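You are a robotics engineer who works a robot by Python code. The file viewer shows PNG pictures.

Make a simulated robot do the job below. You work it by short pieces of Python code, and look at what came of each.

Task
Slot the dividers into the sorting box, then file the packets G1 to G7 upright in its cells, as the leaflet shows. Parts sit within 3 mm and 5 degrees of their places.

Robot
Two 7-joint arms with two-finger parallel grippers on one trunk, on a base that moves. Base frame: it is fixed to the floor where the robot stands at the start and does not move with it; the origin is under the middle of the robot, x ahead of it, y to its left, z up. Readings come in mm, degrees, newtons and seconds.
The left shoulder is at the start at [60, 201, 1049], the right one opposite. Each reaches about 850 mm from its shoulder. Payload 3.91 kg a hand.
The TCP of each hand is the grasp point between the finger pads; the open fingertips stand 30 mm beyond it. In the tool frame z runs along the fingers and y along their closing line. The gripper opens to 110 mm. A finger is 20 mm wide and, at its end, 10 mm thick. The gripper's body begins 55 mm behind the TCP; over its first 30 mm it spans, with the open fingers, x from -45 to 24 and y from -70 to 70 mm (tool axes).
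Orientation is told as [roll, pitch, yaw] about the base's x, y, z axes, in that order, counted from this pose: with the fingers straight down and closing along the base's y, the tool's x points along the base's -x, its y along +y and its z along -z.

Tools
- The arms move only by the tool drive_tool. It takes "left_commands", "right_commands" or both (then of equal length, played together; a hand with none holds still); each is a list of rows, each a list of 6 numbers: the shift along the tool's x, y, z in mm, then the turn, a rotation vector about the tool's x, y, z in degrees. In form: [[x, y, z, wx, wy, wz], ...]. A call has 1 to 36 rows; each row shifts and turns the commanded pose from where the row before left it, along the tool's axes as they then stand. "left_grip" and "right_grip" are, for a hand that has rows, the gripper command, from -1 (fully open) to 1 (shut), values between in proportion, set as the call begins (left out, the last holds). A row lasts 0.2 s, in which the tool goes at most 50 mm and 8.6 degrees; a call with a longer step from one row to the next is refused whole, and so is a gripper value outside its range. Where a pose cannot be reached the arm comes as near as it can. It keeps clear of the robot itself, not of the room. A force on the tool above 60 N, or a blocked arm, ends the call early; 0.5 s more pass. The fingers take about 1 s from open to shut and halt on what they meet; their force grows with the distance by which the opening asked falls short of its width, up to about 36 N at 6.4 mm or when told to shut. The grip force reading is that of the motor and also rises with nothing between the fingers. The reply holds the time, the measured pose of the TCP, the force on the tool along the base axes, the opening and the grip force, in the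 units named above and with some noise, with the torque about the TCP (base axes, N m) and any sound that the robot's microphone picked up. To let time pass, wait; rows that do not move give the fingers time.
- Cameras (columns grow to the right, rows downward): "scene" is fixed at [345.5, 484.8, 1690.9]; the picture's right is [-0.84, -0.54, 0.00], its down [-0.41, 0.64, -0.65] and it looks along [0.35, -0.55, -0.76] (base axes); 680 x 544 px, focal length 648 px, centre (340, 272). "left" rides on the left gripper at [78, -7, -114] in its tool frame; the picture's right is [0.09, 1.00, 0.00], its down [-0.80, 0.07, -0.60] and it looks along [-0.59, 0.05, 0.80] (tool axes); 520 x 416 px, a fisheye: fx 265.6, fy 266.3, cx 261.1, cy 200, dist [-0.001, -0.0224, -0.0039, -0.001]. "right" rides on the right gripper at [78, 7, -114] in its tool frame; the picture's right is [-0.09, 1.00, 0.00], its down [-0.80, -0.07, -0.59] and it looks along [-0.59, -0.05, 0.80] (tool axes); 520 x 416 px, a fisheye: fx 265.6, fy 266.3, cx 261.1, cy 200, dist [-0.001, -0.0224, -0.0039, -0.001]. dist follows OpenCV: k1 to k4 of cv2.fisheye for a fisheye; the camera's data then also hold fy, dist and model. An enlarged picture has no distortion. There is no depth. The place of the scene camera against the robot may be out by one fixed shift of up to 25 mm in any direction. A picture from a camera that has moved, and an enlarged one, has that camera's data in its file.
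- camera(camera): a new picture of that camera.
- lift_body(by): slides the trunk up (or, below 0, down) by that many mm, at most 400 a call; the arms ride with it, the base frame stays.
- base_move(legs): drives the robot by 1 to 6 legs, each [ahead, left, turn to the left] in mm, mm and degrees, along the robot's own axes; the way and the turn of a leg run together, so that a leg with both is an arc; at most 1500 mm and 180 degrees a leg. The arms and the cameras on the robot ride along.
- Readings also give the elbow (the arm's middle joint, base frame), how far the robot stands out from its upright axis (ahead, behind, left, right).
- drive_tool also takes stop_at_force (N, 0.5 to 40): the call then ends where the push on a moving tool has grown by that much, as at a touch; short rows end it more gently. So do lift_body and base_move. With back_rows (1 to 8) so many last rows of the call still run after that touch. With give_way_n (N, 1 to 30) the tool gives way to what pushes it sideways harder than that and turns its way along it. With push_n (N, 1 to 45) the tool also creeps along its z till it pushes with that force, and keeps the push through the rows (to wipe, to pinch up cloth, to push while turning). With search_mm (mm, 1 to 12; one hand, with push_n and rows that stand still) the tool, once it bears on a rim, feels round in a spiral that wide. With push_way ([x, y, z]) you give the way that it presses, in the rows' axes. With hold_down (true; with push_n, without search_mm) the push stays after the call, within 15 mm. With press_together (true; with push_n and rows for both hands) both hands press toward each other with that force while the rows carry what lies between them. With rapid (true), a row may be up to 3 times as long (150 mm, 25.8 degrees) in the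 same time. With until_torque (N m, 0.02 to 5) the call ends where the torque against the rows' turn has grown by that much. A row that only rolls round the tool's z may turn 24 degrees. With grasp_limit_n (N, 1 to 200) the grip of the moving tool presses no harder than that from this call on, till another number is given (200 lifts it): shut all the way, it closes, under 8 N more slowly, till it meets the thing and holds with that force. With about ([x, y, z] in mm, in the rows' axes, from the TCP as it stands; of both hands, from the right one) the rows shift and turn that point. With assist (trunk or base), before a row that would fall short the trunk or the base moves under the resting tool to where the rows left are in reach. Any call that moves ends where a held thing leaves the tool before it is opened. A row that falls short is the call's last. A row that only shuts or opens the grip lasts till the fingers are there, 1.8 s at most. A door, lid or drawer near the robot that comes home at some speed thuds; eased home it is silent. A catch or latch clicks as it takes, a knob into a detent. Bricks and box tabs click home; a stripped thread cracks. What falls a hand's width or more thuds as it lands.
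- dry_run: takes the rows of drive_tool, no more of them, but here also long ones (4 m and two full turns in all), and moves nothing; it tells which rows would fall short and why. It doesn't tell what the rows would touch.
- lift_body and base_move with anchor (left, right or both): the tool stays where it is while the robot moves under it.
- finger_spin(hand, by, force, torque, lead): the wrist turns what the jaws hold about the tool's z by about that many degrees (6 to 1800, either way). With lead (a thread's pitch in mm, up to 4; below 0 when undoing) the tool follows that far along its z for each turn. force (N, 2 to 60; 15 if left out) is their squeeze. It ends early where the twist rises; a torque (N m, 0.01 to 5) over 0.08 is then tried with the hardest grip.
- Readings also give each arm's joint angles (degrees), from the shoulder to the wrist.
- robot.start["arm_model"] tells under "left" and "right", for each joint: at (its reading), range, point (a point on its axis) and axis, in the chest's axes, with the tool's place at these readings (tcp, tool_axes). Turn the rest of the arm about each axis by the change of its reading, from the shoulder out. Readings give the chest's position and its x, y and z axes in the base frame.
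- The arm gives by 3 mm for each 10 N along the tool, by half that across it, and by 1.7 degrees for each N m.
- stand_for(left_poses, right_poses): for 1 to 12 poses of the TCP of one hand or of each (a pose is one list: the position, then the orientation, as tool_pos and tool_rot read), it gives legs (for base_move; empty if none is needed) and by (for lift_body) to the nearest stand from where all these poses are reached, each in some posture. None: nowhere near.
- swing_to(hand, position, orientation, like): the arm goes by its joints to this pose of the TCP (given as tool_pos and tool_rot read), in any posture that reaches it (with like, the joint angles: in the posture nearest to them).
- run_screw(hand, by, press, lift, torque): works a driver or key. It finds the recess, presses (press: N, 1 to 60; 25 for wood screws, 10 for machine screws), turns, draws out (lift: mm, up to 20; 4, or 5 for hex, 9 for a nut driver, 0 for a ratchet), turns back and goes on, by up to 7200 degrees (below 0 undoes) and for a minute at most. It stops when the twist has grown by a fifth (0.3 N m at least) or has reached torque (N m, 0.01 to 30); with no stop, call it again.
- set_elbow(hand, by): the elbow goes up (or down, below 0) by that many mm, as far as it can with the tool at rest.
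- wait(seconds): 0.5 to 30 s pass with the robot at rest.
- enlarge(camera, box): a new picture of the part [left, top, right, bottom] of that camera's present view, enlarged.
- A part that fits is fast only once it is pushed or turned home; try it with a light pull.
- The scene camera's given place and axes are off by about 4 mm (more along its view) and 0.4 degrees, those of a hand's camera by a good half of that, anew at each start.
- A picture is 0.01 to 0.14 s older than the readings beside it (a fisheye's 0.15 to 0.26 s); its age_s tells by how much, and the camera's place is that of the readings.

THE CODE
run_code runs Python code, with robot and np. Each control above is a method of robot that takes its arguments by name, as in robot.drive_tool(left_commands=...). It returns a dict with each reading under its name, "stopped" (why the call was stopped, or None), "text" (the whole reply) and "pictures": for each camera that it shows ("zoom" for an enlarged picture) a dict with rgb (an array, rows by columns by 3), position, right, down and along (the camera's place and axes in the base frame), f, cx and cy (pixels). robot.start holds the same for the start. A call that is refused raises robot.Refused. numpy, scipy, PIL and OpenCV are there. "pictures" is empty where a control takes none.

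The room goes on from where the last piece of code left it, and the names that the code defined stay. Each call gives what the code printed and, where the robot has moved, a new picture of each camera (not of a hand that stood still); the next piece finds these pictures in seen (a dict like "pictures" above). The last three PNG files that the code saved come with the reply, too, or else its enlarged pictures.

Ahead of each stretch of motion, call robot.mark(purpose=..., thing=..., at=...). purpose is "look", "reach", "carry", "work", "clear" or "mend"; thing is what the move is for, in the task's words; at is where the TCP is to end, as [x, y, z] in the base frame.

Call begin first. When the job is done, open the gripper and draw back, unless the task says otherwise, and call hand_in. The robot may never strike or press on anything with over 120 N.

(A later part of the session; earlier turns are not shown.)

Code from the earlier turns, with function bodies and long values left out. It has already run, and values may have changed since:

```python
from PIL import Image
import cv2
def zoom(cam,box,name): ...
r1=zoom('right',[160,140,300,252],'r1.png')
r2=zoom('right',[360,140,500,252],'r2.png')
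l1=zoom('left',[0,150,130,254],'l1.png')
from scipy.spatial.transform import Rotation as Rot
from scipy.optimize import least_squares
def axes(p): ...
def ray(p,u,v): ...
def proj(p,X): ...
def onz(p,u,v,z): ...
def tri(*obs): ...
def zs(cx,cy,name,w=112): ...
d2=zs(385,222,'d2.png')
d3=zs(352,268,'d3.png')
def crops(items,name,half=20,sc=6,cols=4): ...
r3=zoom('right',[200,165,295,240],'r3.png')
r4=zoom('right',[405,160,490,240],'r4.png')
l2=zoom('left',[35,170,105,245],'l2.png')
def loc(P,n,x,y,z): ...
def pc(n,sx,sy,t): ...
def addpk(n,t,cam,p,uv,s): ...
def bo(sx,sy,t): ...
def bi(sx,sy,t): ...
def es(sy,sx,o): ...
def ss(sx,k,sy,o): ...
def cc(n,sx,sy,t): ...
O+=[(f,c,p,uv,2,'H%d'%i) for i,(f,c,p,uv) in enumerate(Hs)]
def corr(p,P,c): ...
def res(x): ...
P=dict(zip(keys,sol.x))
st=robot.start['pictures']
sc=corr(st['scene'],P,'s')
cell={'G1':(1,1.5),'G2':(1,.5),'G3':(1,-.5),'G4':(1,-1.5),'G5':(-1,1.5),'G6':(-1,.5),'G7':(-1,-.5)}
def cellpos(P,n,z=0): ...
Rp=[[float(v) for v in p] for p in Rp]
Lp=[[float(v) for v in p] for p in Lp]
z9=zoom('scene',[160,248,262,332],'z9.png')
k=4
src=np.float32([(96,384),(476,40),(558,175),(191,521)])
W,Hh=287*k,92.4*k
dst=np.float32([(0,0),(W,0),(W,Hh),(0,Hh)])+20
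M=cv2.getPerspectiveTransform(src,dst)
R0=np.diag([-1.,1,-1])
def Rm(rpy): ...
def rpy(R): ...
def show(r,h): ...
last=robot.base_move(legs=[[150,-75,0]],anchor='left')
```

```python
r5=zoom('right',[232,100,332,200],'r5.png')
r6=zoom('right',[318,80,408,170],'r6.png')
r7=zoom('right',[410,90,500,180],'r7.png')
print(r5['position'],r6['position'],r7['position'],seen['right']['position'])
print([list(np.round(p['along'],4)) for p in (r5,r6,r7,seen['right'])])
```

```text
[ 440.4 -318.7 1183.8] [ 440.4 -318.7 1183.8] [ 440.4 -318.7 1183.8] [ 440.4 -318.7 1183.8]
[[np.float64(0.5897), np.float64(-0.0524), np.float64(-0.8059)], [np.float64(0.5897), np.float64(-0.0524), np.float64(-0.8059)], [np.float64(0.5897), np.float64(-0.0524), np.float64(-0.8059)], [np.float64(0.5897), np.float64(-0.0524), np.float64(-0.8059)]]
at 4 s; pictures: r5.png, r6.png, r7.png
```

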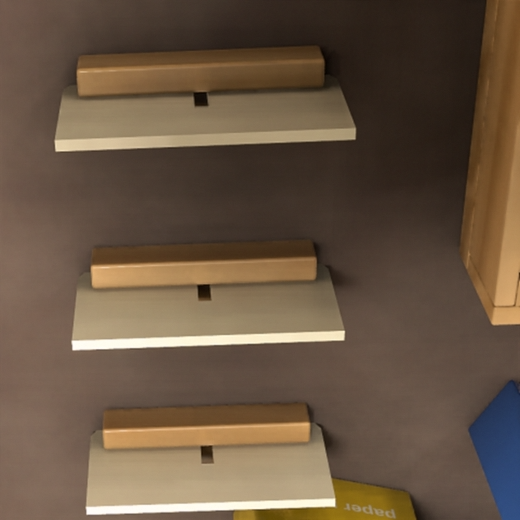

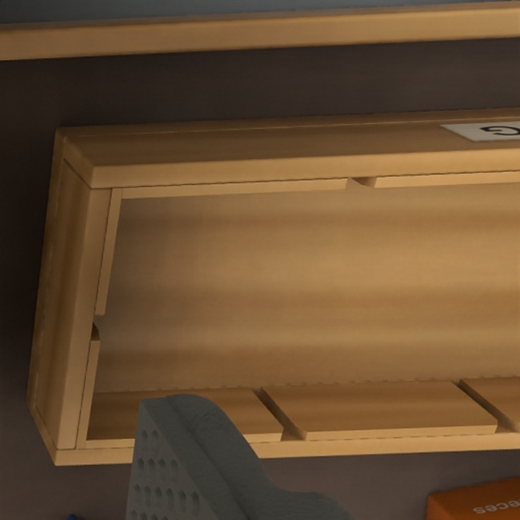

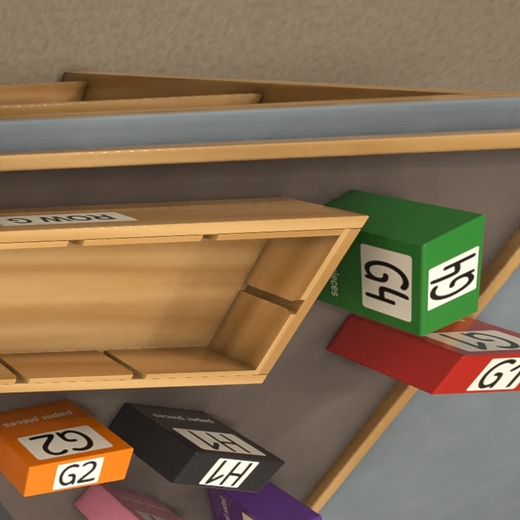

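```python
f1=zs(525,150,'f1.png')
r8=zoom('right',[430,220,520,350],'r8.png')
r9=zoom('right',[265,160,365,240],'r9.png')
```

```text
at 4 s; pictures: f1.png, r8.png, r9.png
```

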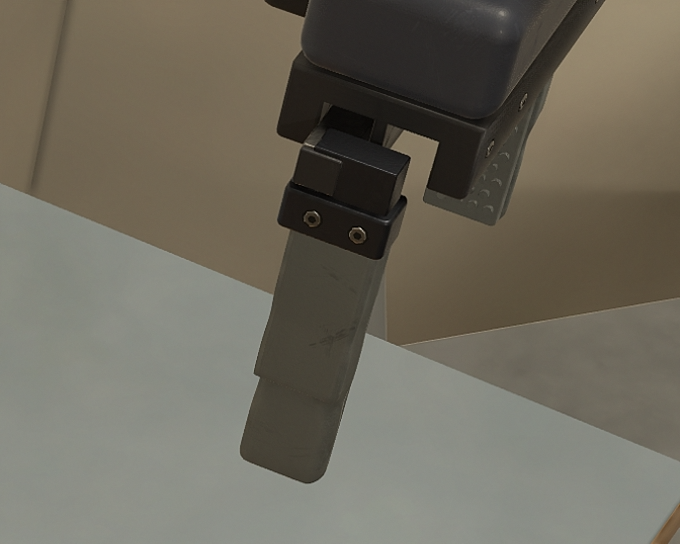

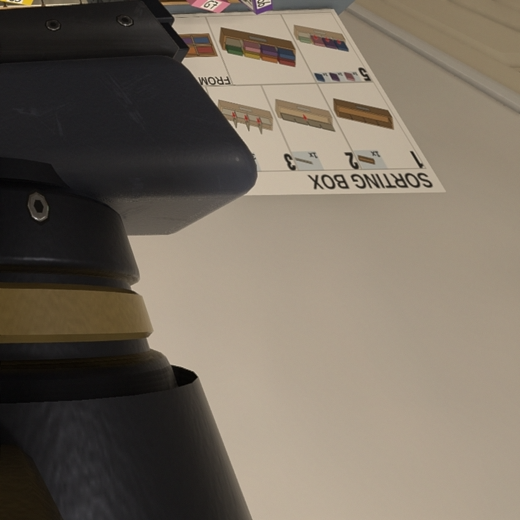

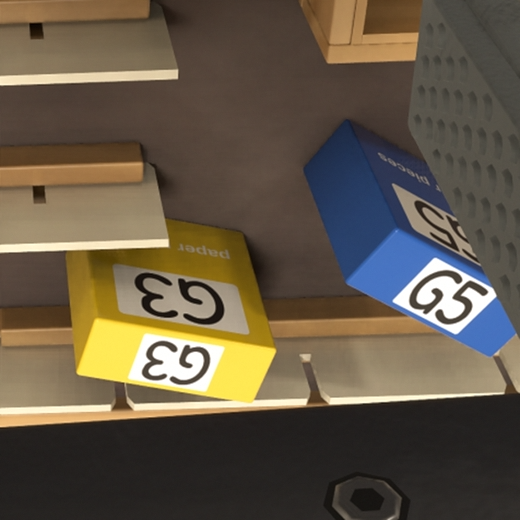

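```python
def vkey(p): return 'v%.1f_%.1f_%.1f'%tuple(p['position'])
def corr(p,P,c):
    q=dict(p); A=axes(p)
    w=np.array([P[c+'c%d'%k] for k in (3,4,5)]); t=np.array([P[c+'c%d'%k] for k in (0,1,2)])
    if c!='s':
        w=A.T@w; t=A.T@t
        v=vkey(p)
        if v+'0' in P:
            t=t+[P[v+'%d'%k] for k in (0,1,2)]; w=w+[P[v+'%d'%k] for k in (3,4,5)]
    R=Rot.from_rotvec(np.radians(w)).as_matrix()
    q['position']=np.array(p['position'])+t
    for k in('right','down','along'): q[k]=R@p[k]
    return q
extra=[]  # extra residual functions
def fit(verbose=True):
    global P,SD
    for f,c,p,uv,s,_ in O:
        if c!='s':
            for k in range(6): P.setdefault(vkey(p)+'%d'%k,0.)
    keys=list(P); pics={id(o[2]):(o[2],o[1]) for o in O}
    vk=[k for k in keys if k[0]=='v']
    def res(x):
        Q=dict(zip(keys,x)); r=[]; cp={i:corr(p,Q,c) for i,(p,c) in pics.items()}
        for f,c,p,uv,s,_ in O: r+=list((proj(cp[id(p)],f(Q))[0]-uv)/s)
        for c,(a,b) in {'s':(15,.4),'r':(1.5,.2),'l':(1.5,.2)}.items():
            r+=[Q[c+'c%d'%k]/(a if k<3 else b) for k in range(6)]
        r+=[Q[k]/(0.3 if int(k[-1])<3 else .06) for k in vk]
        for e in extra: r+=list(np.atleast_1d(e(Q)))
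        return np.array(r)
    sol=least_squares(res,[P[k] for k in keys],loss='soft_l1',x_scale='jac',max_nfev=25)
    P=dict(zip(keys,sol.x)); sd=np.sqrt(np.diag(np.linalg.pinv(sol.jac.T@sol.jac)));SD=dict(zip(keys,sd))
    if verbose: print(', '.join(f'{k}={v:.2f}±{s:.1f}' for k,v,s in zip(keys,sol.x,sd) if k[0]!='v'))
    r=res(sol.x)[:2*len(O)].reshape(-1,2)
    print('rms',np.sqrt((r**2).mean()),[(o[5],o[3],rr*o[4]) for o,rr in zip(O,r) if np.abs(rr).max()>1.6])
def add(f,c,p,uv,s=1.5,n=''): O.append((f,c,p,uv,s,n))
def addpk(n,t,cam,p,uv,s=2):
    c=[pc(n,sx,sy,t) for sx in(-1,1) for sy in (-1,1)]
    f=min(c,key=lambda f:np.linalg.norm(proj(corr(p,P,cam),f(P))[0]-uv)); O.append((f,cam,p,uv,s,n))
O=[o for o in O if o[5]!='S2']
for n,q in {'C1':[(55,141),(55,152),(356,128),(356,139)],'C2':[(72,340),(72,350),(344,331),(344,340)],'C3':[(86,507),(86,515),(335,499),(335,507)]}.items():
    for (sx,sy),uv in zip([(-1,-1),(1,-1),(-1,1),(1,1)],q): add(cc(n,sx,sy,1),'r',r5,uv,1.5,n)
for f,uv in [(bo(-1,-1,1),(93,167)),(bo(1,-1,1),(54,466)),(bi(-1,-1,1),(122,198)),(bi(1,-1,1),(86,440)),(bo(-1,-1,0),(55,128)),(es(-1,-1,0),(105,315)),(es(-1,-1,1),(95,316)),(es(-1,1,0),(100,340)),(es(-1,1,1),(91,340)),(ss(-1,-1,-1,0),(346,189)),(ss(-1,-1,1,0),(375,187)),(ss(1,-1,-1,0),(283,433)),(ss(1,-1,1,0),(307,432)),(ss(1,0,-1,0),(498,425))]: add(f,'r',r6,uv,1.5,'box')
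for f,uv in [(bo(-1,1,1),(369,215)),(bo(1,1,1),(262,383)),(bi(-1,1,1),(339,235)),(bi(1,1,1),(255,370)),(es(1,-1,0),(299,300)),(es(1,1,0),(290,314))]: add(f,'r',r7,uv,1.5,'box')
for uv in [(422,244),(486,214),(476,312),(419,337)]: addpk('G4',1,'r',r7,uv)
for uv in [(29,464),(133,447),(125,479),(24,497)]: addpk('G2',1,'r',r7,uv)
for uv in [(194,449),(284,461),(259,492),(172,482)]: addpk('H1',1,'r',r7,uv)
for uv in [(94,319),(276,348),(253,402),(76,374)]: addpk('G3',1,'r',r9,uv)
for uv in [(397,229),(346,283),(491,357)]: addpk('G5',1,'r',r9,uv)
for uv in [(347,120),(304,168)]: addpk('G5',0,'r',r9,uv)
for c in 'rl':
    for k in range(6): P[c+'c%d'%k]=0
import time;t=time.time();fit();print(time.time()-t)
```

```text
z0=806.08±1.9, pL=59.26±0.2, pW=23.19±0.2, pH=64.78±0.3, bx=580.68±1.6, by=-89.32±1.4, ba=-2.56±0.1, bL=286.05±0.9, bW=92.14±0.4, bH=48.99±0.4, iL=268.31±0.9, iW=74.87±0.3, bF=12.60±0.7, cL=79.59±0.3, cT=2.99±0.2, cH=45.10±0.4, lL=273.22±1.1, lH=45.08±0.8, mw=7.93±0.2, ld=2.84±0.1, pitch=67.77±0.2, G1x=629.14±1.8, G1y=164.98±1.6, G1a=-1.98±0.3, G4x=571.45±1.7, G4y=98.89±1.5, G4a=-57.72±0.3, G6x=758.50±2.0, G6y=130.66±1.7, G6a=-57.51±0.4, G7x=758.07±2.0, G7y=47.05±1.6, G7a=-22.48±0.4, G2x=678.40±1.8, G2y=-47.96±1.5, G2a=8.71±0.4, H1x=686.36±1.8, H1y=45.61±1.5, H1a=-11.54±0.4, G5x=695.08±1.8, G5y=-196.21±1.6, G5a=-35.19±0.4, G3x=714.95±1.9, G3y=-278.65±1.7, G3a=-17.01±0.4, C1x=560.59±1.7, C1y=-313.05±1.6, C1a=-2.43±0.2, C2x=620.38±1.8, C2y=-315.76±1.7, C2a=-2.76±0.3, C3x=680.23±1.9, C3y=-318.57±1.7, C3a=-2.62±0.3, Lx=754.20±2.0, Ly=-227.12±1.8, La=-2.62±0.2, sc0=-2.81±2.4, sc1=4.98±2.4, sc2=-15.24±3.0, sc3=-0.25±0.1, sc4=0.15±0.1, sc5=0.19±0.1, rc0=0.22±1.5, rc1=0.17±1.3, rc2=-0.73±1.6, rc3=0.13±0.1, rc4=0.22±0.1, rc5=0.00±0.1, lc0=-0.32±1.5, lc1=-0.13±1.3, lc2=0.60±1.5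, lc3=0.08±0.2, lc4=0.10±0.1, lc5=0.09±0.2
rms 0.4824859421412245 [('G7', (299, 110), array([-1.8,  2.6])), ('G1', (297, 360), array([-4.9,  1.1]))]
5.88666844367981
at 4 s; pictures: none, as the robot has not moved
```

```python
from scipy.spatial.transform import Slerp
def pose(h,r=None):
    r=r or last; return np.array(r[h+'_tool_pos'],float),Rm(r[h+'_tool_rot'])
def to_rows(p,R,ps,Rs):
    rows=[]
    for q,S in zip(ps,Rs):
        rows.append([float(v) for v in np.r_[R.T@(q-p),np.degrees(Rot.from_matrix(R.T@S).as_rotvec())]]); p,R=q,S
    return rows
def plan(h,pts,rot=None,v=30,w=7,rad=30,turn=(0,1),start=None,n=None,ease=True):
    p,R=start or pose(h); W=[p]+[np.array(q,float) for q in pts]; R1=R if rot is None else (Rm(rot) if np.ndim(rot)==1 else rot)
    path=[W[0]]
    for i in range(1,len(W)-1):
        a,b=W[i-1]-W[i],W[i+1]-W[i]; la,lb=np.linalg.norm(a),np.linalg.norm(b)
        A=W[i]+a/la*min(rad,la*(1 if i==1 else .5)); B=W[i]+b/lb*min(rad,lb*(1 if i==len(W)-2 else .5))
        path+=[(1-t)**2*A+2*t*(1-t)*W[i]+t*t*B for t in np.linspace(0,1,15)]
    path=np.array(path+[W[-1]]); s=np.r_[0,np.cumsum(np.linalg.norm(np.diff(path,axis=0),axis=1)+1e-9)]
    rv=Rot.from_matrix(R.T@R1).as_rotvec()
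    for N in ([n] if n else range(1,37)):
        t=np.arange(1,N+1)/N
        if ease and N>3:
            vv=np.minimum(1,np.minimum(t-.5/N,1-t+.5/N)/.2+.1); u=np.cumsum(vv)/vv.sum()
        else: u=t
        ps=np.array([np.interp(u*s[-1],s,path[:,k]) for k in range(3)]).T
        Rs=[R@Rot.from_rotvec(rv*np.clip((x-turn[0])/(turn[1]-turn[0]),0,1)).as_matrix() for x in u]
        rows=to_rows(p,R,ps,Rs); a=np.array(rows)
        if np.linalg.norm(a[:,:3],axis=1).max()<=v and np.linalg.norm(a[:,3:],axis=1).max()<=w: break
    return rows
def gcmd(w): return float(np.clip(1-2*w/110,-1,1))
def drive(h,rows,grip=None,**kw):
    global last
    a={h+'_commands':rows}
    if grip is not None: a[h+'_grip']=grip
    last=robot.drive_tool(**a,**kw); show(last,h)
    for l in last['text'].split('\n'):
        if not l.startswith(('left_','right_','time','trunk','robot x','stands','chest')): print('  >',l)
    return last
def dry(h,rows): print(robot.dry_run(**{h+'_commands':rows})['text'])
Z6=[0.]*6
def mark(pu,th,at): robot.mark(purpose=pu,thing=th,at=[round(float(x),1) for x in at])
tgt=loc(P,'L',0,0,120)
rows=plan('right',[tgt+[0,0,40],tgt],[0,0,P['La']+90],v=35,rad=40,turn=(0,.95))
print(len(rows)); dry('right',rows)
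```

```text
16
every row is in reach
at 4 s; pictures: scene
```

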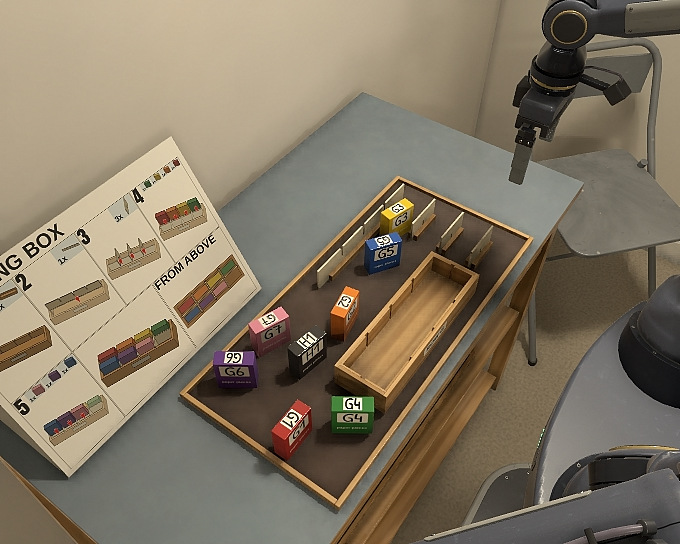

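```python
mark('reach','long divider',loc(P,'L',0,0,52))
drive('right',rows,gcmd(20)); print(tgt)
a1=zoom('right',[200,30,330,160],'a1.png')
a2=zoom('right',[60,50,220,210],'a2.png')
f2=zs(370,205,'f2.png'); f2r=last
```

```text
t=8.4 stop=None pos=[ 753.5 -226.6  927.7] rot=[ 0.3  0.  87.6] F=[ 0.3  0.1 -0.8] T=[-0.02, -0.02, -0.03] open=20.2 gf=0.0 q=[ -3.3  52.9   8.7  64.7 -28.8  68.8 -66.8]
  > right joints allow a turn about the tool's z of: [280.0, -120.0]
[ 754.2 -227.1  926.1]
at 8 s; pictures: scene, right, a1.png, a2.png, f2.png
```

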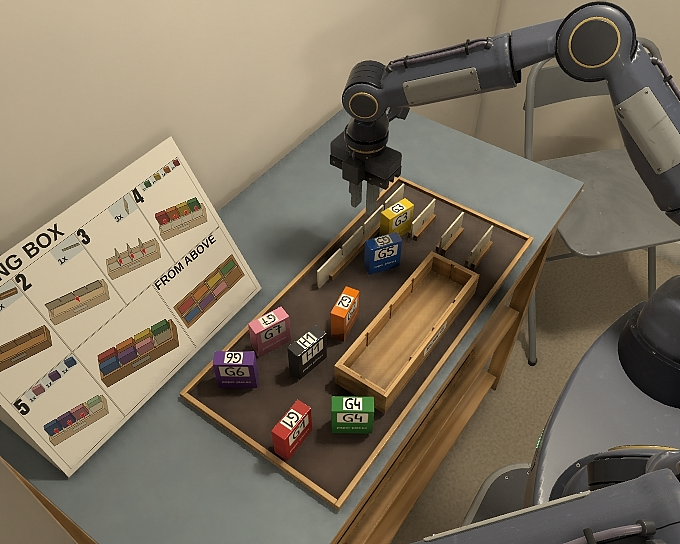

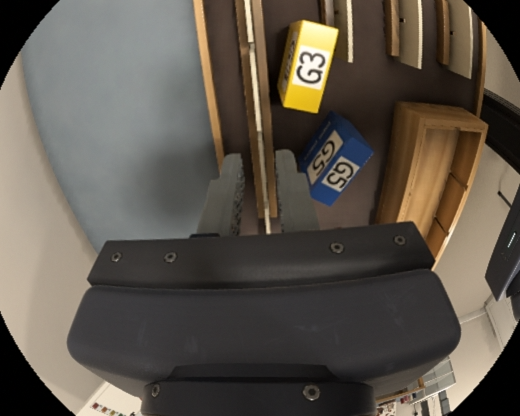

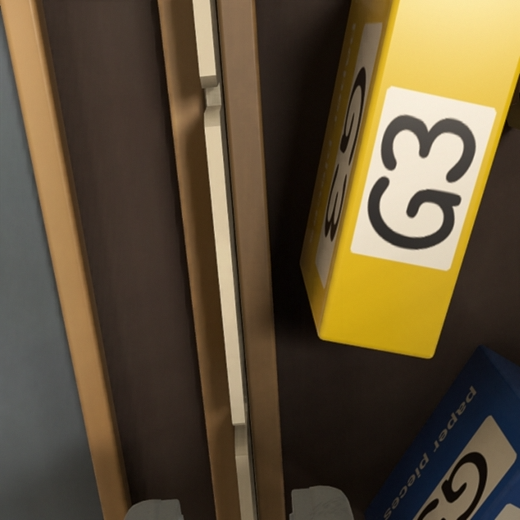

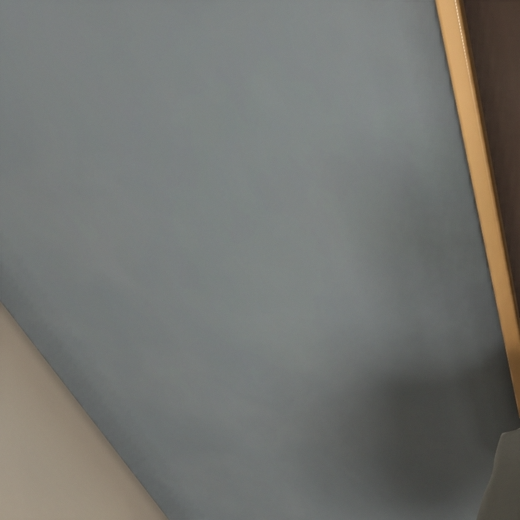

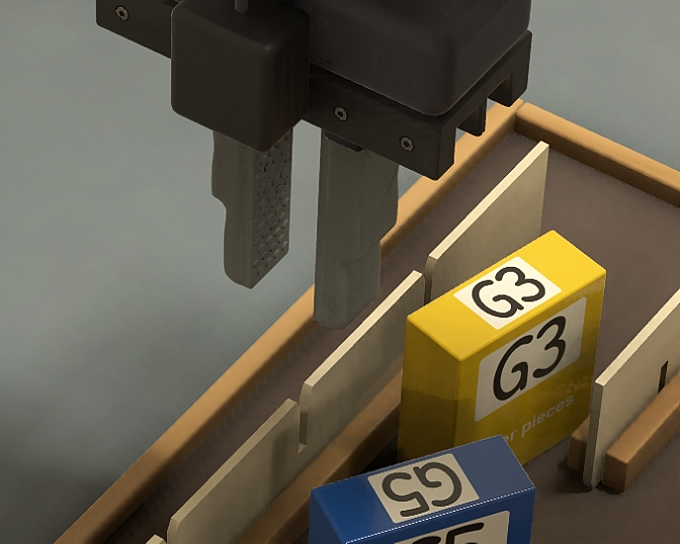

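```python
a3=zoom('right',[385,90,495,200],'a3.png')
a4=zoom('right',[290,10,430,110],'a4.png')
a5=zoom('right',[215,130,305,220],'a5.png')
```

```text
at 8 s; pictures: a3.png, a4.png, a5.png
```

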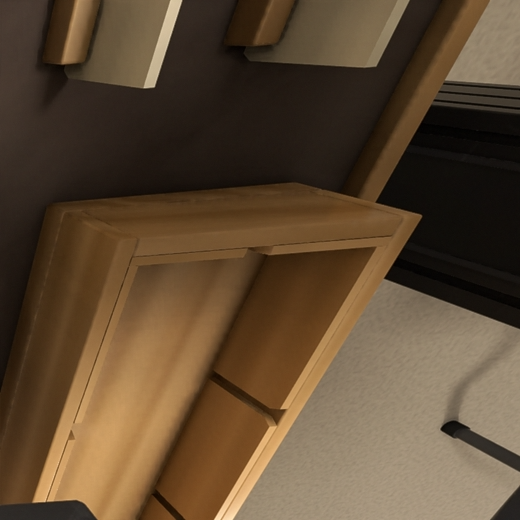

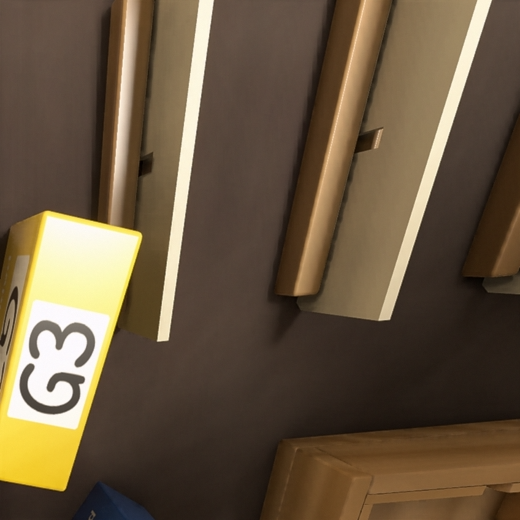

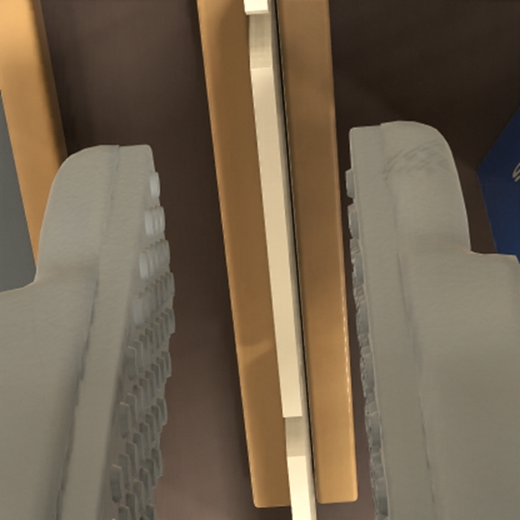

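```python
a6=zoom('right',[290,110,390,210],'a6.png')
def draw(p,c,segs,name=None,sc=1,crop=None,col=(0,255,255)):
    im=cv2.resize(p['rgb'],None,fx=sc,fy=sc,interpolation=cv2.INTER_CUBIC).copy(); q=corr(p,P,c)
    for s in segs:
        s=np.array(s); pts=np.vstack([np.linspace(s[i],s[i+1],12) for i in range(len(s)-1)])
        if ((pts-q['position'])@q['along']).min()<5: continue
        uv=proj(q,pts)*sc-0.5
        cv2.polylines(im,[np.int32(uv*16)],False,col,1,cv2.LINE_AA,4)
    if crop: im=im[crop[1]*sc:crop[3]*sc,crop[0]*sc:crop[2]*sc]
    if name: Image.fromarray(im).save(name)
    return im
def fsegs(h,r):
    p,R=pose(h,r); o=r[h+'_opening']/2
    return [[p+R@np.array(x) for x in [(-10,s*o,-10),(-10,s*o,30),(10,s*o,30),(10,s*o,-10)]] for s in(-1,1)]+[[p+R@np.array(x) for x in [(-10,s*o,30),(-10,s*(o+10),30),(10,s*(o+10),30),(10,s*o,30)]] for s in(-1,1)]
draw(f2,'s',fsegs('right',f2r),'o1.png',3,(180,110,430,350))
draw(a5,'r',fsegs('right',f2r),'o2.png',1)
```

```text
at 8 s; pictures: a6.png, o1.png, o2.png
```

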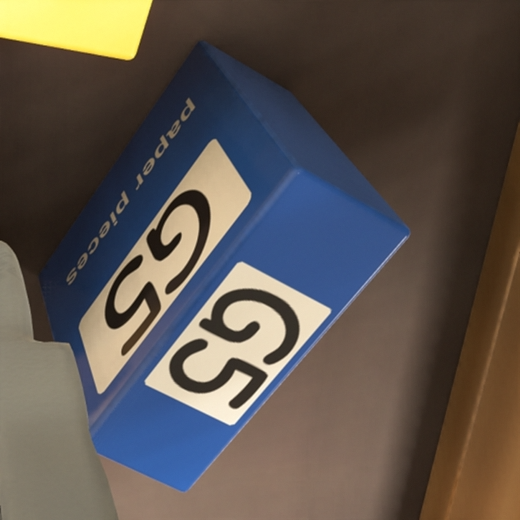

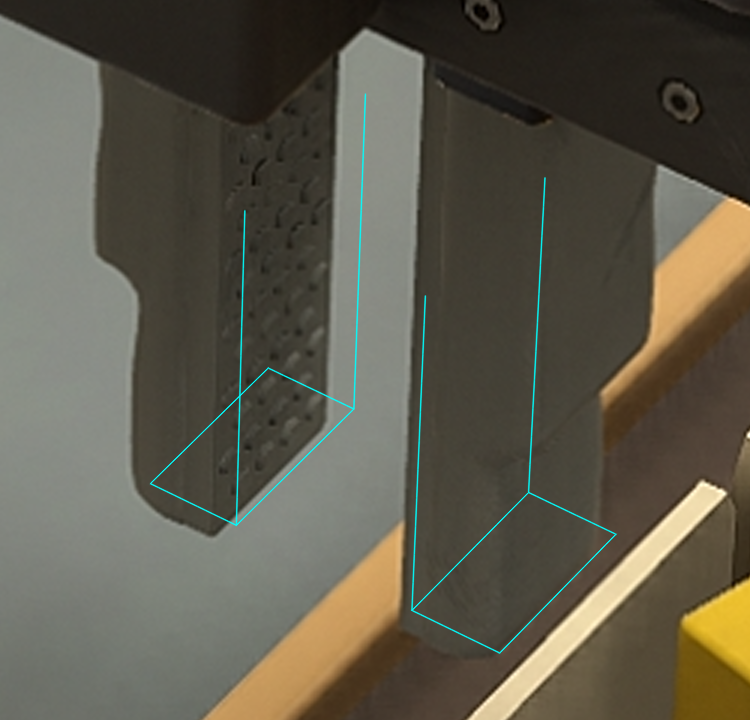

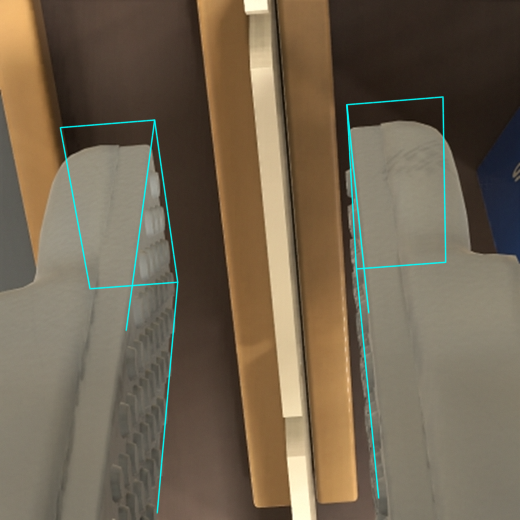

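```python
for i in range(3):
    r=robot.camera(camera='right'); p=r['pictures']['right']; print([k for k in r if k not in('text','pictures')],p['position'],np.round(p['along'],4).tolist(),np.round(p['right'],4).tolist())
print(r['text'])
for rd,p in ((robot.start,st['right']),(f2r,a1),(f2r,f2r['pictures'].get('right',a1))):
    t,R=pose('right',rd); print(R.T@(p['position']-t), np.round(axes(p)@R,4).tolist())
print(f2r['pictures'].keys())
t,R=pose('left',robot.start);p=st['left']; print(R.T@(p['position']-t), np.round(axes(p)@R,4).tolist())
crops([(d2,338,152),(d2,323,167),(d2,212,282),(d2,197,295),(d2,79,419),(d2,63,431),(d2,451,38),(d3,128,290),(f2,122,13),(f2,341,114),(f2,407,144),(f1,490,148),(f1,522,102),(f1,312,218),(f1,358,235),(a1,200,76)],'c.png')
```

```text
['stopped', 'taken'] [ 743.9 -303.  1040.2] [0.0744, 0.5899, -0.8041] [-0.9915, 0.1297, 0.0034]
['stopped', 'taken'] [ 743.9 -303.  1040.2] [0.0744, 0.5899, -0.8041] [-0.9915, 0.1297, 0.0034]
['stopped', 'taken'] [ 743.9 -303.  1040.2] [0.0744, 0.5899, -0.8041] [-0.9915, 0.1297, 0.0034]
taken
[  79.1    6.9 -113.9] [[-0.0866, 0.9962, -0.0008], [-0.8009, -0.07, -0.5946], [-0.5925, -0.0509, 0.804]]
[  76.7    7.  -112.5] [[-0.0881, 0.9961, 0.0018], [-0.8007, -0.0696, -0.595], [-0.5925, -0.0538, 0.8038]]
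[  76.7    7.  -112.5] [[-0.0881, 0.9961, 0.0018], [-0.8007, -0.0696, -0.595], [-0.5925, -0.0538, 0.8038]]
dict_keys([])
[  78.3   -6.1 -117. ] [[0.0904, 0.9958, 0.0007], [-0.7988, 0.073, -0.5973], [-0.5948, 0.0534, 0.802]]
at 8 s; pictures: c.png
```

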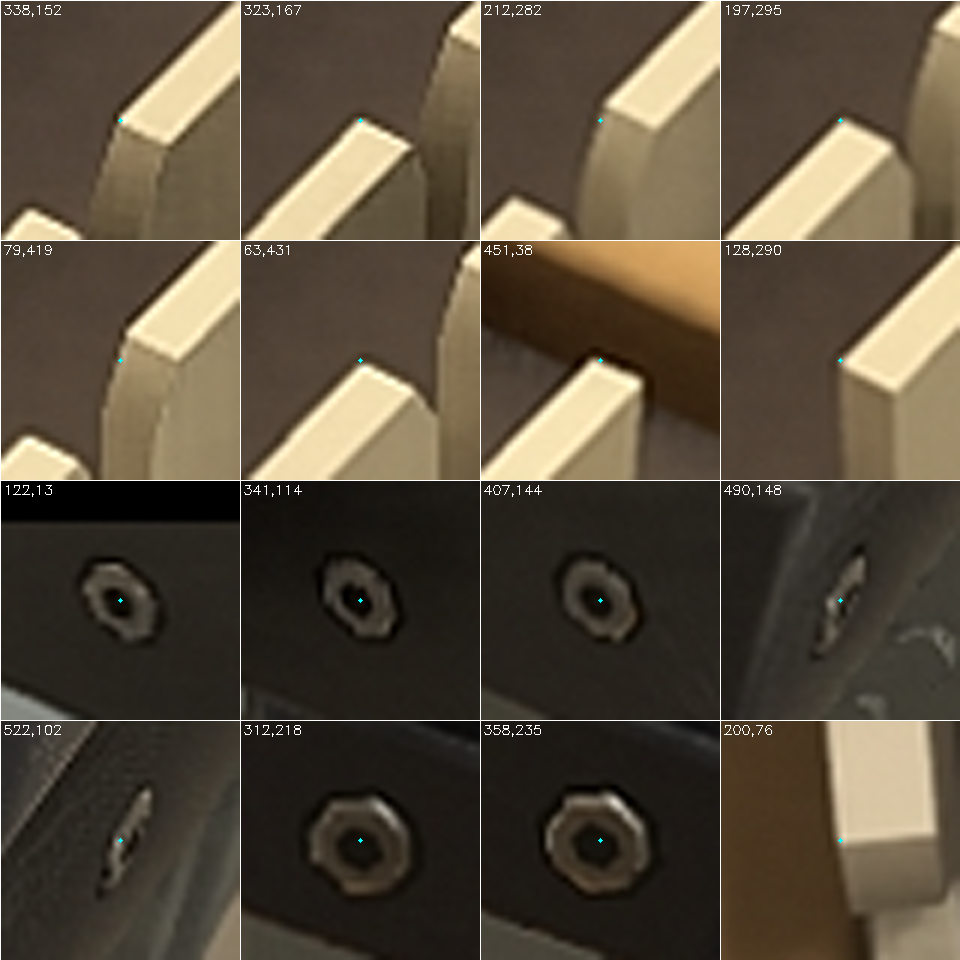

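```python
for i in range(3):
    last=robot.wait(seconds=0.5)
    for h in ('right','left'):
        p=robot.camera(camera=h)['pictures'][h]; t,R=pose(h)
        print(h,last['time'],t,last[h+'_tool_rot'],p['position'],np.round(p['along'],4).tolist(),R.T@(p['position']-t))
```

```text
right 8.9 [ 753.7 -226.5  928. ] [0.3, 0.0, 87.6] [ 744.1 -302.9 1040.5] [0.0741, 0.5899, -0.8041] [  76.7    7.  -112.5]
left 8.9 [ 387.7  408.4 1033. ] [0.0, 0.2, -0.1] [ 312.6  400.  1146.5] [0.5906, 0.0499, -0.8054] [  75.5   -8.5 -113.2]
right 9.4 [ 753.7 -226.5  928. ] [0.3, 0.0, 87.6] [ 744.1 -302.9 1040.5] [0.0741, 0.5899, -0.8041] [  76.7    7.  -112.5]
left 9.4 [ 387.7  408.4 1033. ] [0.0, 0.2, -0.1] [ 312.6  400.  1146.5] [0.5906, 0.05, -0.8054] [  75.5   -8.5 -113.2]
right 9.9 [ 753.7 -226.5  928. ] [0.3, 0.0, 87.6] [ 744.1 -302.9 1040.5] [0.0741, 0.5899, -0.8041] [  76.7    7.  -112.5]
left 9.9 [ 387.7  408.4 1033. ] [0.0, 0.2, -0.1] [ 312.6  400.  1146.5] [0.5906, 0.0499, -0.8054] [  75.5   -8.5 -113.2]
at 10 s; pictures: scene
```

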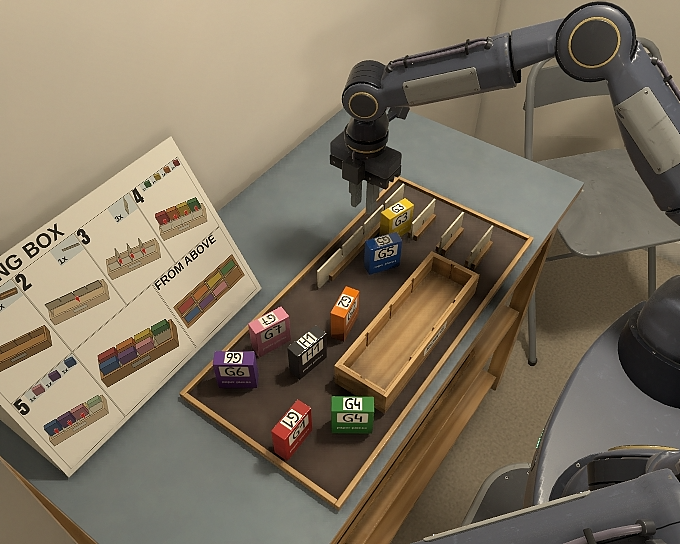

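```python
pl=robot.camera(camera='left')['pictures']['left']; p0=st['left']
g0=cv2.cvtColor(p0['rgb'],cv2.COLOR_RGB2GRAY); g1=cv2.cvtColor(pl['rgb'],cv2.COLOR_RGB2GRAY)
pts=[((79,181),806),((57,205),871),((15,182),830),((57,193),855),((44,240),865),((14,233),850),((270,168),800),((262,84),0),((62,83),0),((334,197),0),((470,208),0),((76,204),840),((172,160),800)]
a=np.float32([p for p,z in pts]).reshape(-1,1,2)
b,s_,e=cv2.calcOpticalFlowPyrLK(g0,g1,a,None,winSize=(17,17),maxLevel=1)
alt=dict(p0); alt['position']=p0['position']+(pose('left')[0]-pose('left',robot.start)[0])
with np.printoptions(precision=2):
  for (uv,z),bb in zip(pts,b[:,0]):
    X=onz(p0,*uv,z); print(uv,z,'flow',bb-uv,'by cam pose',proj(pl,X)[0]-uv,'by TCP',proj(alt,X)[0]-uv)
```

```text
(79, 181) 806 flow [-0.85 -0.89] by cam pose [-0.16 -0.29] by TCP [-0.32 -0.76]
(57, 205) 871 flow [-0.81 -0.78] by cam pose [-0.38 -0.19] by TCP [-0.28 -0.89]
(15, 182) 830 flow [-0.66 -0.67] by cam pose [-0.32 -0.21] by TCP [-0.05 -0.66]
(57, 193) 855 flow [-0.91 -0.84] by cam pose [-0.35 -0.26] by TCP [-0.26 -0.84]
(44, 240) 865 flow [-0.72 -0.56] by cam pose [-0.27  0.15] by TCP [-0.23 -0.8 ]
(14, 233) 850 flow [-0.73 -0.27] by cam pose [-0.24  0.12] by TCP [-0.11 -0.67]
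(270, 168) 800 flow [-0.66 -0.7 ] by cam pose [ 1.34 -0.62] by TCP [-1.12 -0.91]
(262, 84) 0 flow [-0.15 -0.38] by cam pose [ 0.73 -0.09] by TCP [-0.39 -0.24]
(62, 83) 0 flow [-0.42 -0.21] by cam pose [0.31 0.09] by TCP [-0.04 -0.16]
(334, 197) 0 flow [ 0.18 -0.  ] by cam pose [0.97 0.24] by TCP [-0.33 -0.27]
(470, 208) 0 flow [0.11 0.1 ] by cam pose [1.   0.13] by TCP [-0.21 -0.2 ]
(76, 204) 840 flow [-0.83 -0.88] by cam pose [-0.22 -0.15] by TCP [-0.34 -0.85]
(172, 160) 800 flow [-0.08 -0.85] by cam pose [ 0.45 -0.63] by TCP [-0.77 -0.84]
at 10 s; pictures: none, as the robot has not moved
```

```python
def orth(A):
    u,_,vt=np.linalg.svd(np.array(A,float)); return u@vt
HE={'right':(np.array([78,7,-114.]),orth([[-0.0872,0.9962,0],[-0.8008,-0.0700,-0.5948],[-0.5925,-0.0518,0.8039]])),
    'left':(np.array([78,-7,-114.]),orth([[0.0872,0.9962,0],[-0.8008,0.0700,-0.5948],[-0.5925,0.0518,0.8039]]))}
def repose(p,h,t,R):
    p['position']=t+R@HE[h][0]; A=HE[h][1]@R.T
    p['right'],p['down'],p['along']=A; p['t']=t; p['R']=R; return p
for p in (r1,r2,r3,r4): repose(p,'right',*pose('right',robot.start))
for p in (l1,l2): repose(p,'left',*pose('left',robot.start))
T1=(np.array([517.9,-326.9,1070.2]),Rm([0,.1,0]))
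for p in (r5,r6,r7,r9): repose(p,'right',*T1)
T2=(np.array([753.6,-226.55,927.8]),Rm([.3,0,87.6]))
for p in (a1,a3,a4,a5,a6): repose(p,'right',*T2)
def hz(h,box,name):
    return repose(zoom(h,box,name),h,*pose(h))
def tp(P,p,x):  # tool point at the view of hand picture p
    v=vkey(p); X=p['t']+p['R']@np.array(x,float)
    if v+'0' not in P: return X
    return p['position']+[P[v+'%d'%k] for k in (0,1,2)]+Rot.from_rotvec(np.radians([P[v+'%d'%k] for k in (3,4,5)])).apply(X-p['position'])
P={k:v for k,v in P.items() if k[0]!='v'}
P.update(nw=8,fx=8,fd=.5,s1x=-20,s1z=-62,s1a=42,s1b=23)
def ln(k,sy,sx): return lambda P: loc(P,'L',sx*P['cT']/2,k*P['pitch']+sy*P['nw']/2,P['lH'])
for (k,sy),q in {(-1,-1):[(338,152),(346,156.3)],(-1,1):[(323,167),(331.5,171.3)],(0,-1):[(212.7,279.3),(221,283.7)],(0,1):[(198,294.7),(206,299)],(1,-1):[(80.3,414),(88.7,419)],(1,1):[(64,431.3),(72,436)]}.items():
    add(ln(k,sy,1),'s',d2,q[0],1,'notch');add(ln(k,sy,-1),'s',d2,q[1],1,'notch')
for p,(k,sy),q in [(a1,(-1,-1),[(200,76),(216,75)]),(a1,(-1,1),[(204,113),(220,112)]),(a1,(0,-1),[(232,424),(245,423)]),(a5,(0,-1),[(245,13),(268,12)]),(a5,(0,1),[(251,70),(273,68)]),(a5,(1,-1),[(283,417),(301,416)])]:
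    add(ln(k,sy,1),'r',p,q[0],1.5,'notch');add(ln(k,sy,-1),'r',p,q[1],1.5,'notch')
for f,p,uv in [(cc('C3',1,1,1),a4,(157,341)),(cc('C3',-1,1,1),a4,(169,341)),(cc('C2',1,1,1),a4,(379,320)),(cc('C2',-1,1,1),a4,(390,320)),(cc('C1',1,1,1),a3,(365,67)),(cc('C1',-1,1,1),a3,(376,66)),(bo(-1,-1,1),a3,(424,214)),(bi(1,-1,1),a3,(139,265)),(bi(-1,-1,1),a3,(376,246)),(es(-1,1,0),a3,(244,257)),(es(-1,-1,0),a3,(269,255)),(ss(-1,-1,-1,0),a3,(280,409))]: add(f,'r',p,uv,1.5,'a34')
for uv in [(44,210),(143,232),(65,492)]: addpk('G3',1,'r',a4,uv,2.5)
for uv in [(319,339),(434,360)]: addpk('G3',1,'r',a1,uv,2.5)
for uv in [(297,166),(412,234),(185,493)]: addpk('G5',1,'r',a6,uv,2.5)
addpk('G5',0,'r',a6,(199,39),2.5)
add(lambda P:tp(P,a5,(P['fx'],-10.1-P['fd'],30)),'r',a5,(150,145),2,'ft')
add(lambda P:tp(P,a5,(P['fx'],10.1+P['fd'],30)),'r',a5,(350,128),2,'ft')
add(lambda P:tp(P,a5,(P['s1x'],-P['s1a'],P['s1z'])),'s',f2,(122,13),1,'sc')
add(lambda P:tp(P,a5,(P['s1x'],P['s1a'],P['s1z'])),'s',f2,(407,144),1,'sc')
add(lambda P:tp(P,a5,(P['s1x'],P['s1b'],P['s1z'])),'s',f2,(341,113.5),1,'sc')
extra=[lambda P:[(P['s1z']+62)/5,(P['s1x']+20)/5]]
fit(); print({k:round(v,2) for k,v in P.items() if k[0]=='v'})
draw(f2,'s',fsegs('right',f2r),'o1.png',3,(180,110,430,350))
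draw(a5,'r',fsegs('right',f2r),'o2.png',1)
draw(f1,'s',fsegs('right',{'right_tool_pos':T1[0],'right_tool_rot':[0,.1,0],'right_opening':110}),'o3.png',2,(220,120,560,500))
```

```text
z0=806.10±1.8, pL=59.20±0.2, pW=23.22±0.1, pH=64.66±0.3, bx=579.86±0.4, by=-90.47±0.5, ba=-2.67±0.1, bL=285.72±0.6, bW=92.05±0.3, bH=48.98±0.3, iL=267.91±0.5, iW=74.78±0.2, bF=12.60±0.7, cL=79.49±0.2, cT=3.00±0.1, cH=45.09±0.3, lL=272.71±0.7, lH=45.21±0.3, mw=7.92±0.2, ld=2.86±0.1, pitch=67.72±0.2, G1x=628.80±0.8, G1y=163.40±0.8, G1a=-2.09±0.3, G4x=571.02±0.6, G4y=97.46±0.7, G4a=-57.81±0.3, G6x=757.99±0.8, G6y=128.89±0.8, G6a=-57.62±0.4, G7x=757.39±0.7, G7y=45.38±0.7, G7a=-22.61±0.4, G2x=677.59±0.5, G2y=-49.35±0.6, G2a=8.61±0.4, H1x=685.72±0.6, H1y=44.10±0.7, H1a=-11.66±0.4, G5x=694.05±0.4, G5y=-197.50±0.6, G5a=-35.27±0.3, G3x=713.71±0.4, G3y=-279.80±0.6, G3a=-17.08±0.3, C1x=559.37±0.5, C1y=-313.77±0.5, C1a=-2.57±0.2, C2x=619.06±0.5, C2y=-316.61±0.5, C2a=-2.87±0.3, C3x=678.88±0.5, C3y=-319.47±0.6, C3a=-2.75±0.3, Lx=752.92±0.4, Ly=-228.21±0.6, La=-2.72±0.1, sc0=-2.39±1.9, sc1=3.20±1.7, sc2=-15.73±2.3, sc3=-0.21±0.1, sc4=0.15±0.1, sc5=0.09±0.1, rc0=0.22±0.3, rc1=-2.25±1.3, rc2=-0.58±1.3, rc3=0.07±0.1, rc4=0.17±0.1, rc5=0.08±0.1, lc0=-0.89±1.4, lc1=1.30±1.5, lc2=-0.04±1.3, lc3=-0.06±0.2, lc4=0.03±0.1, lc5=-0.04±0.1, nw=8.00±0.2, fx=10.20±1.2, fd=0.53±0.2, s1x=-23.13±0.8, s1z=-61.40±1.6, s1a=45.88±0.2, s1b=25.14±0.4
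rms 0.7238649516633051 [('G7', (299, 110), array([-1.9,  2.5])), ('G1', (297, 360), array([-4.3,  1.2])), ('notch', (204, 113), array([ 0.6, 13.3])), ('notch', (220, 112), array([ 0.1, 12.8]))]
{'v290.3_-245.6_1184.80': np.float64(-0.18), 'v290.3_-245.6_1184.81': np.float64(-0.04), 'v290.3_-245.6_1184.82': np.float64(-0.01), 'v290.3_-245.6_1184.83': np.float64(-0.01), 'v290.3_-245.6_1184.84': np.float64(0.05), 'v290.3_-245.6_1184.85': np.float64(0.01), 'v309.6_399.8_1145.70': np.float64(0.03), 'v309.6_399.8_1145.71': np.float64(-0.03), 'v309.6_399.8_1145.72': np.float64(0.02), 'v309.6_399.8_1145.73': np.float64(0.0), 'v309.6_399.8_1145.74': np.float64(-0.0), 'v309.6_399.8_1145.75': np.float64(0.0), 'v440.1_-319.9_1184.30': np.float64(0.19), 'v440.1_-319.9_1184.31': np.float64(0.12), 'v440.1_-319.9_1184.32': np.float64(0.12), 'v440.1_-319.9_1184.33': np.float64(0.06), 'v440.1_-319.9_1184.34': np.float64(-0.05), 'v440.1_-319.9_1184.35': np.float64(-0.01), 'v743.9_-304.2_1041.80': np.float64(-0.04), 'v743.9_-304.2_1041.81': np.float64(-0.05), 'v743.9_-304.2_1041.82': np.float64(-0.14), 'v743.9_-304.2_1041.83': np.float64(-0.0), 'v743.9_-304.2_1041.84': np.float64(-0.01), 'v743.9_-304.2_1041.85': np.float64(0.01)}
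at 10 s; pictures: o1.png, o2.png, o3.png
```

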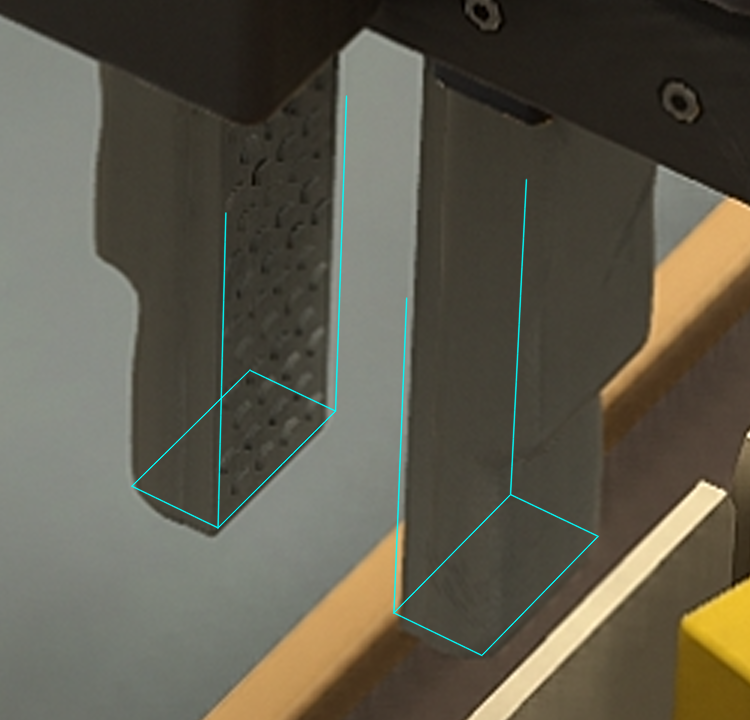

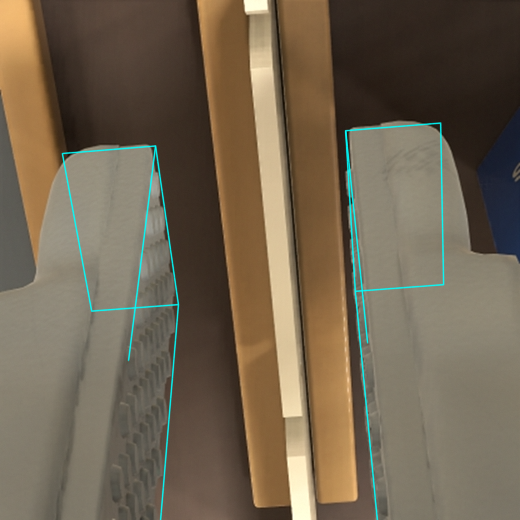

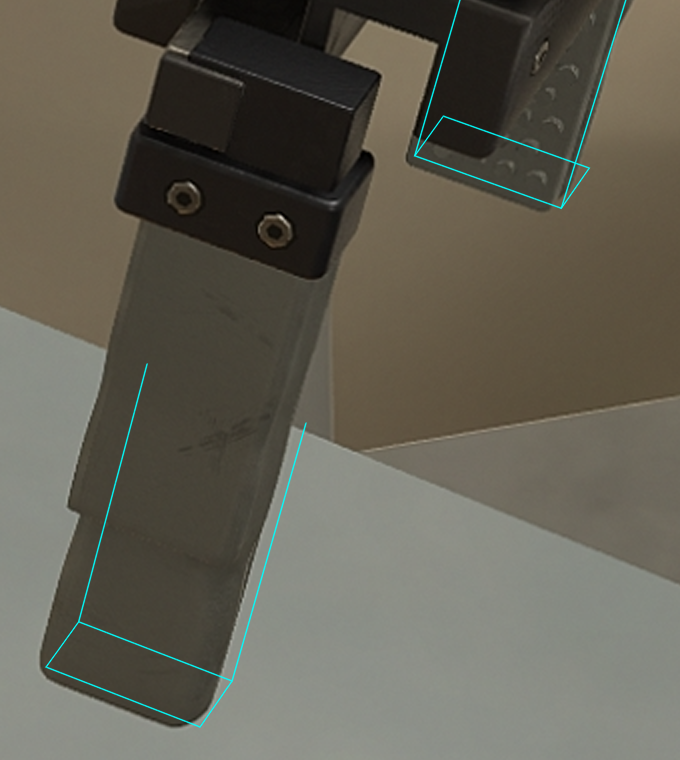

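```python
O=[o for o in O if not(o[5]=='notch' and o[3] in((204,113),(220,112)))]
extra.append(lambda P:(P['pitch']-68)/0.2)
fit(False); print({k:round(float(P[k]),2) for k in('z0','bx','by','ba','Lx','Ly','La','pitch','lL','iL')})
tgt=loc(P,'L',0,0,51)
mark('reach','long divider',tgt)
drive('right',plan('right',[tgt],[0,0,P['La']+90],v=18)+[Z6],stop_at_force=None) if False else drive('right',plan('right',[tgt],[0,0,P['La']+90],v=18)+[Z6]); print(tgt)
def dsegs(n):
    L=P['lL' if n=='L' else 'cL']/2; H=P['lH']
    s=[[loc(P,n,x,y,H) for x,y in[(-1.5,-L),(1.5,-L),(1.5,L),(-1.5,L),(-1.5,-L)]]]
    if n=='L': s+=[[ln(k,sy,-3)(P),ln(k,sy,3)(P)] for k in(-1,0,1) for sy in(-1,1)]
    return s
a7=hz('right',[180,0,340,240],'a7.png'); draw(a7,'r',dsegs('L'),'a7.png',2)
f3=zs(368,232,'f3.png'); draw(f3,'s',fsegs('right',last),'f3.png',2,(160,100,520,420)); f3r=last
```

```text
rms 0.45614748365166674 [('G7', (299, 110), array([-1.9,  2.5])), ('G1', (297, 360), array([-4.2,  1.3]))]
{'z0': 805.55, 'bx': 579.79, 'by': -90.42, 'ba': -2.69, 'Lx': 753.02, 'Ly': -228.28, 'La': -2.75, 'pitch': 67.77, 'lL': 272.91, 'iL': 268.16}
t=11.2 stop=None pos=[ 753.8 -227.6  855.4] rot=[-0.3  0.2 87.2] F=[ 0.1 -0.2 -0.4] T=[-0.02, 0.0, 0.02] open=20.2 gf=0.0 q=[ -1.6  58.6   6.9  67.3 -30.6  59.7 -64.9]
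  > right joints allow a turn about the tool's z of: [280.0, -120.0]
[ 753.  -228.3  856.5]
at 11 s; pictures: scene, right, a7.png, f3.png
```

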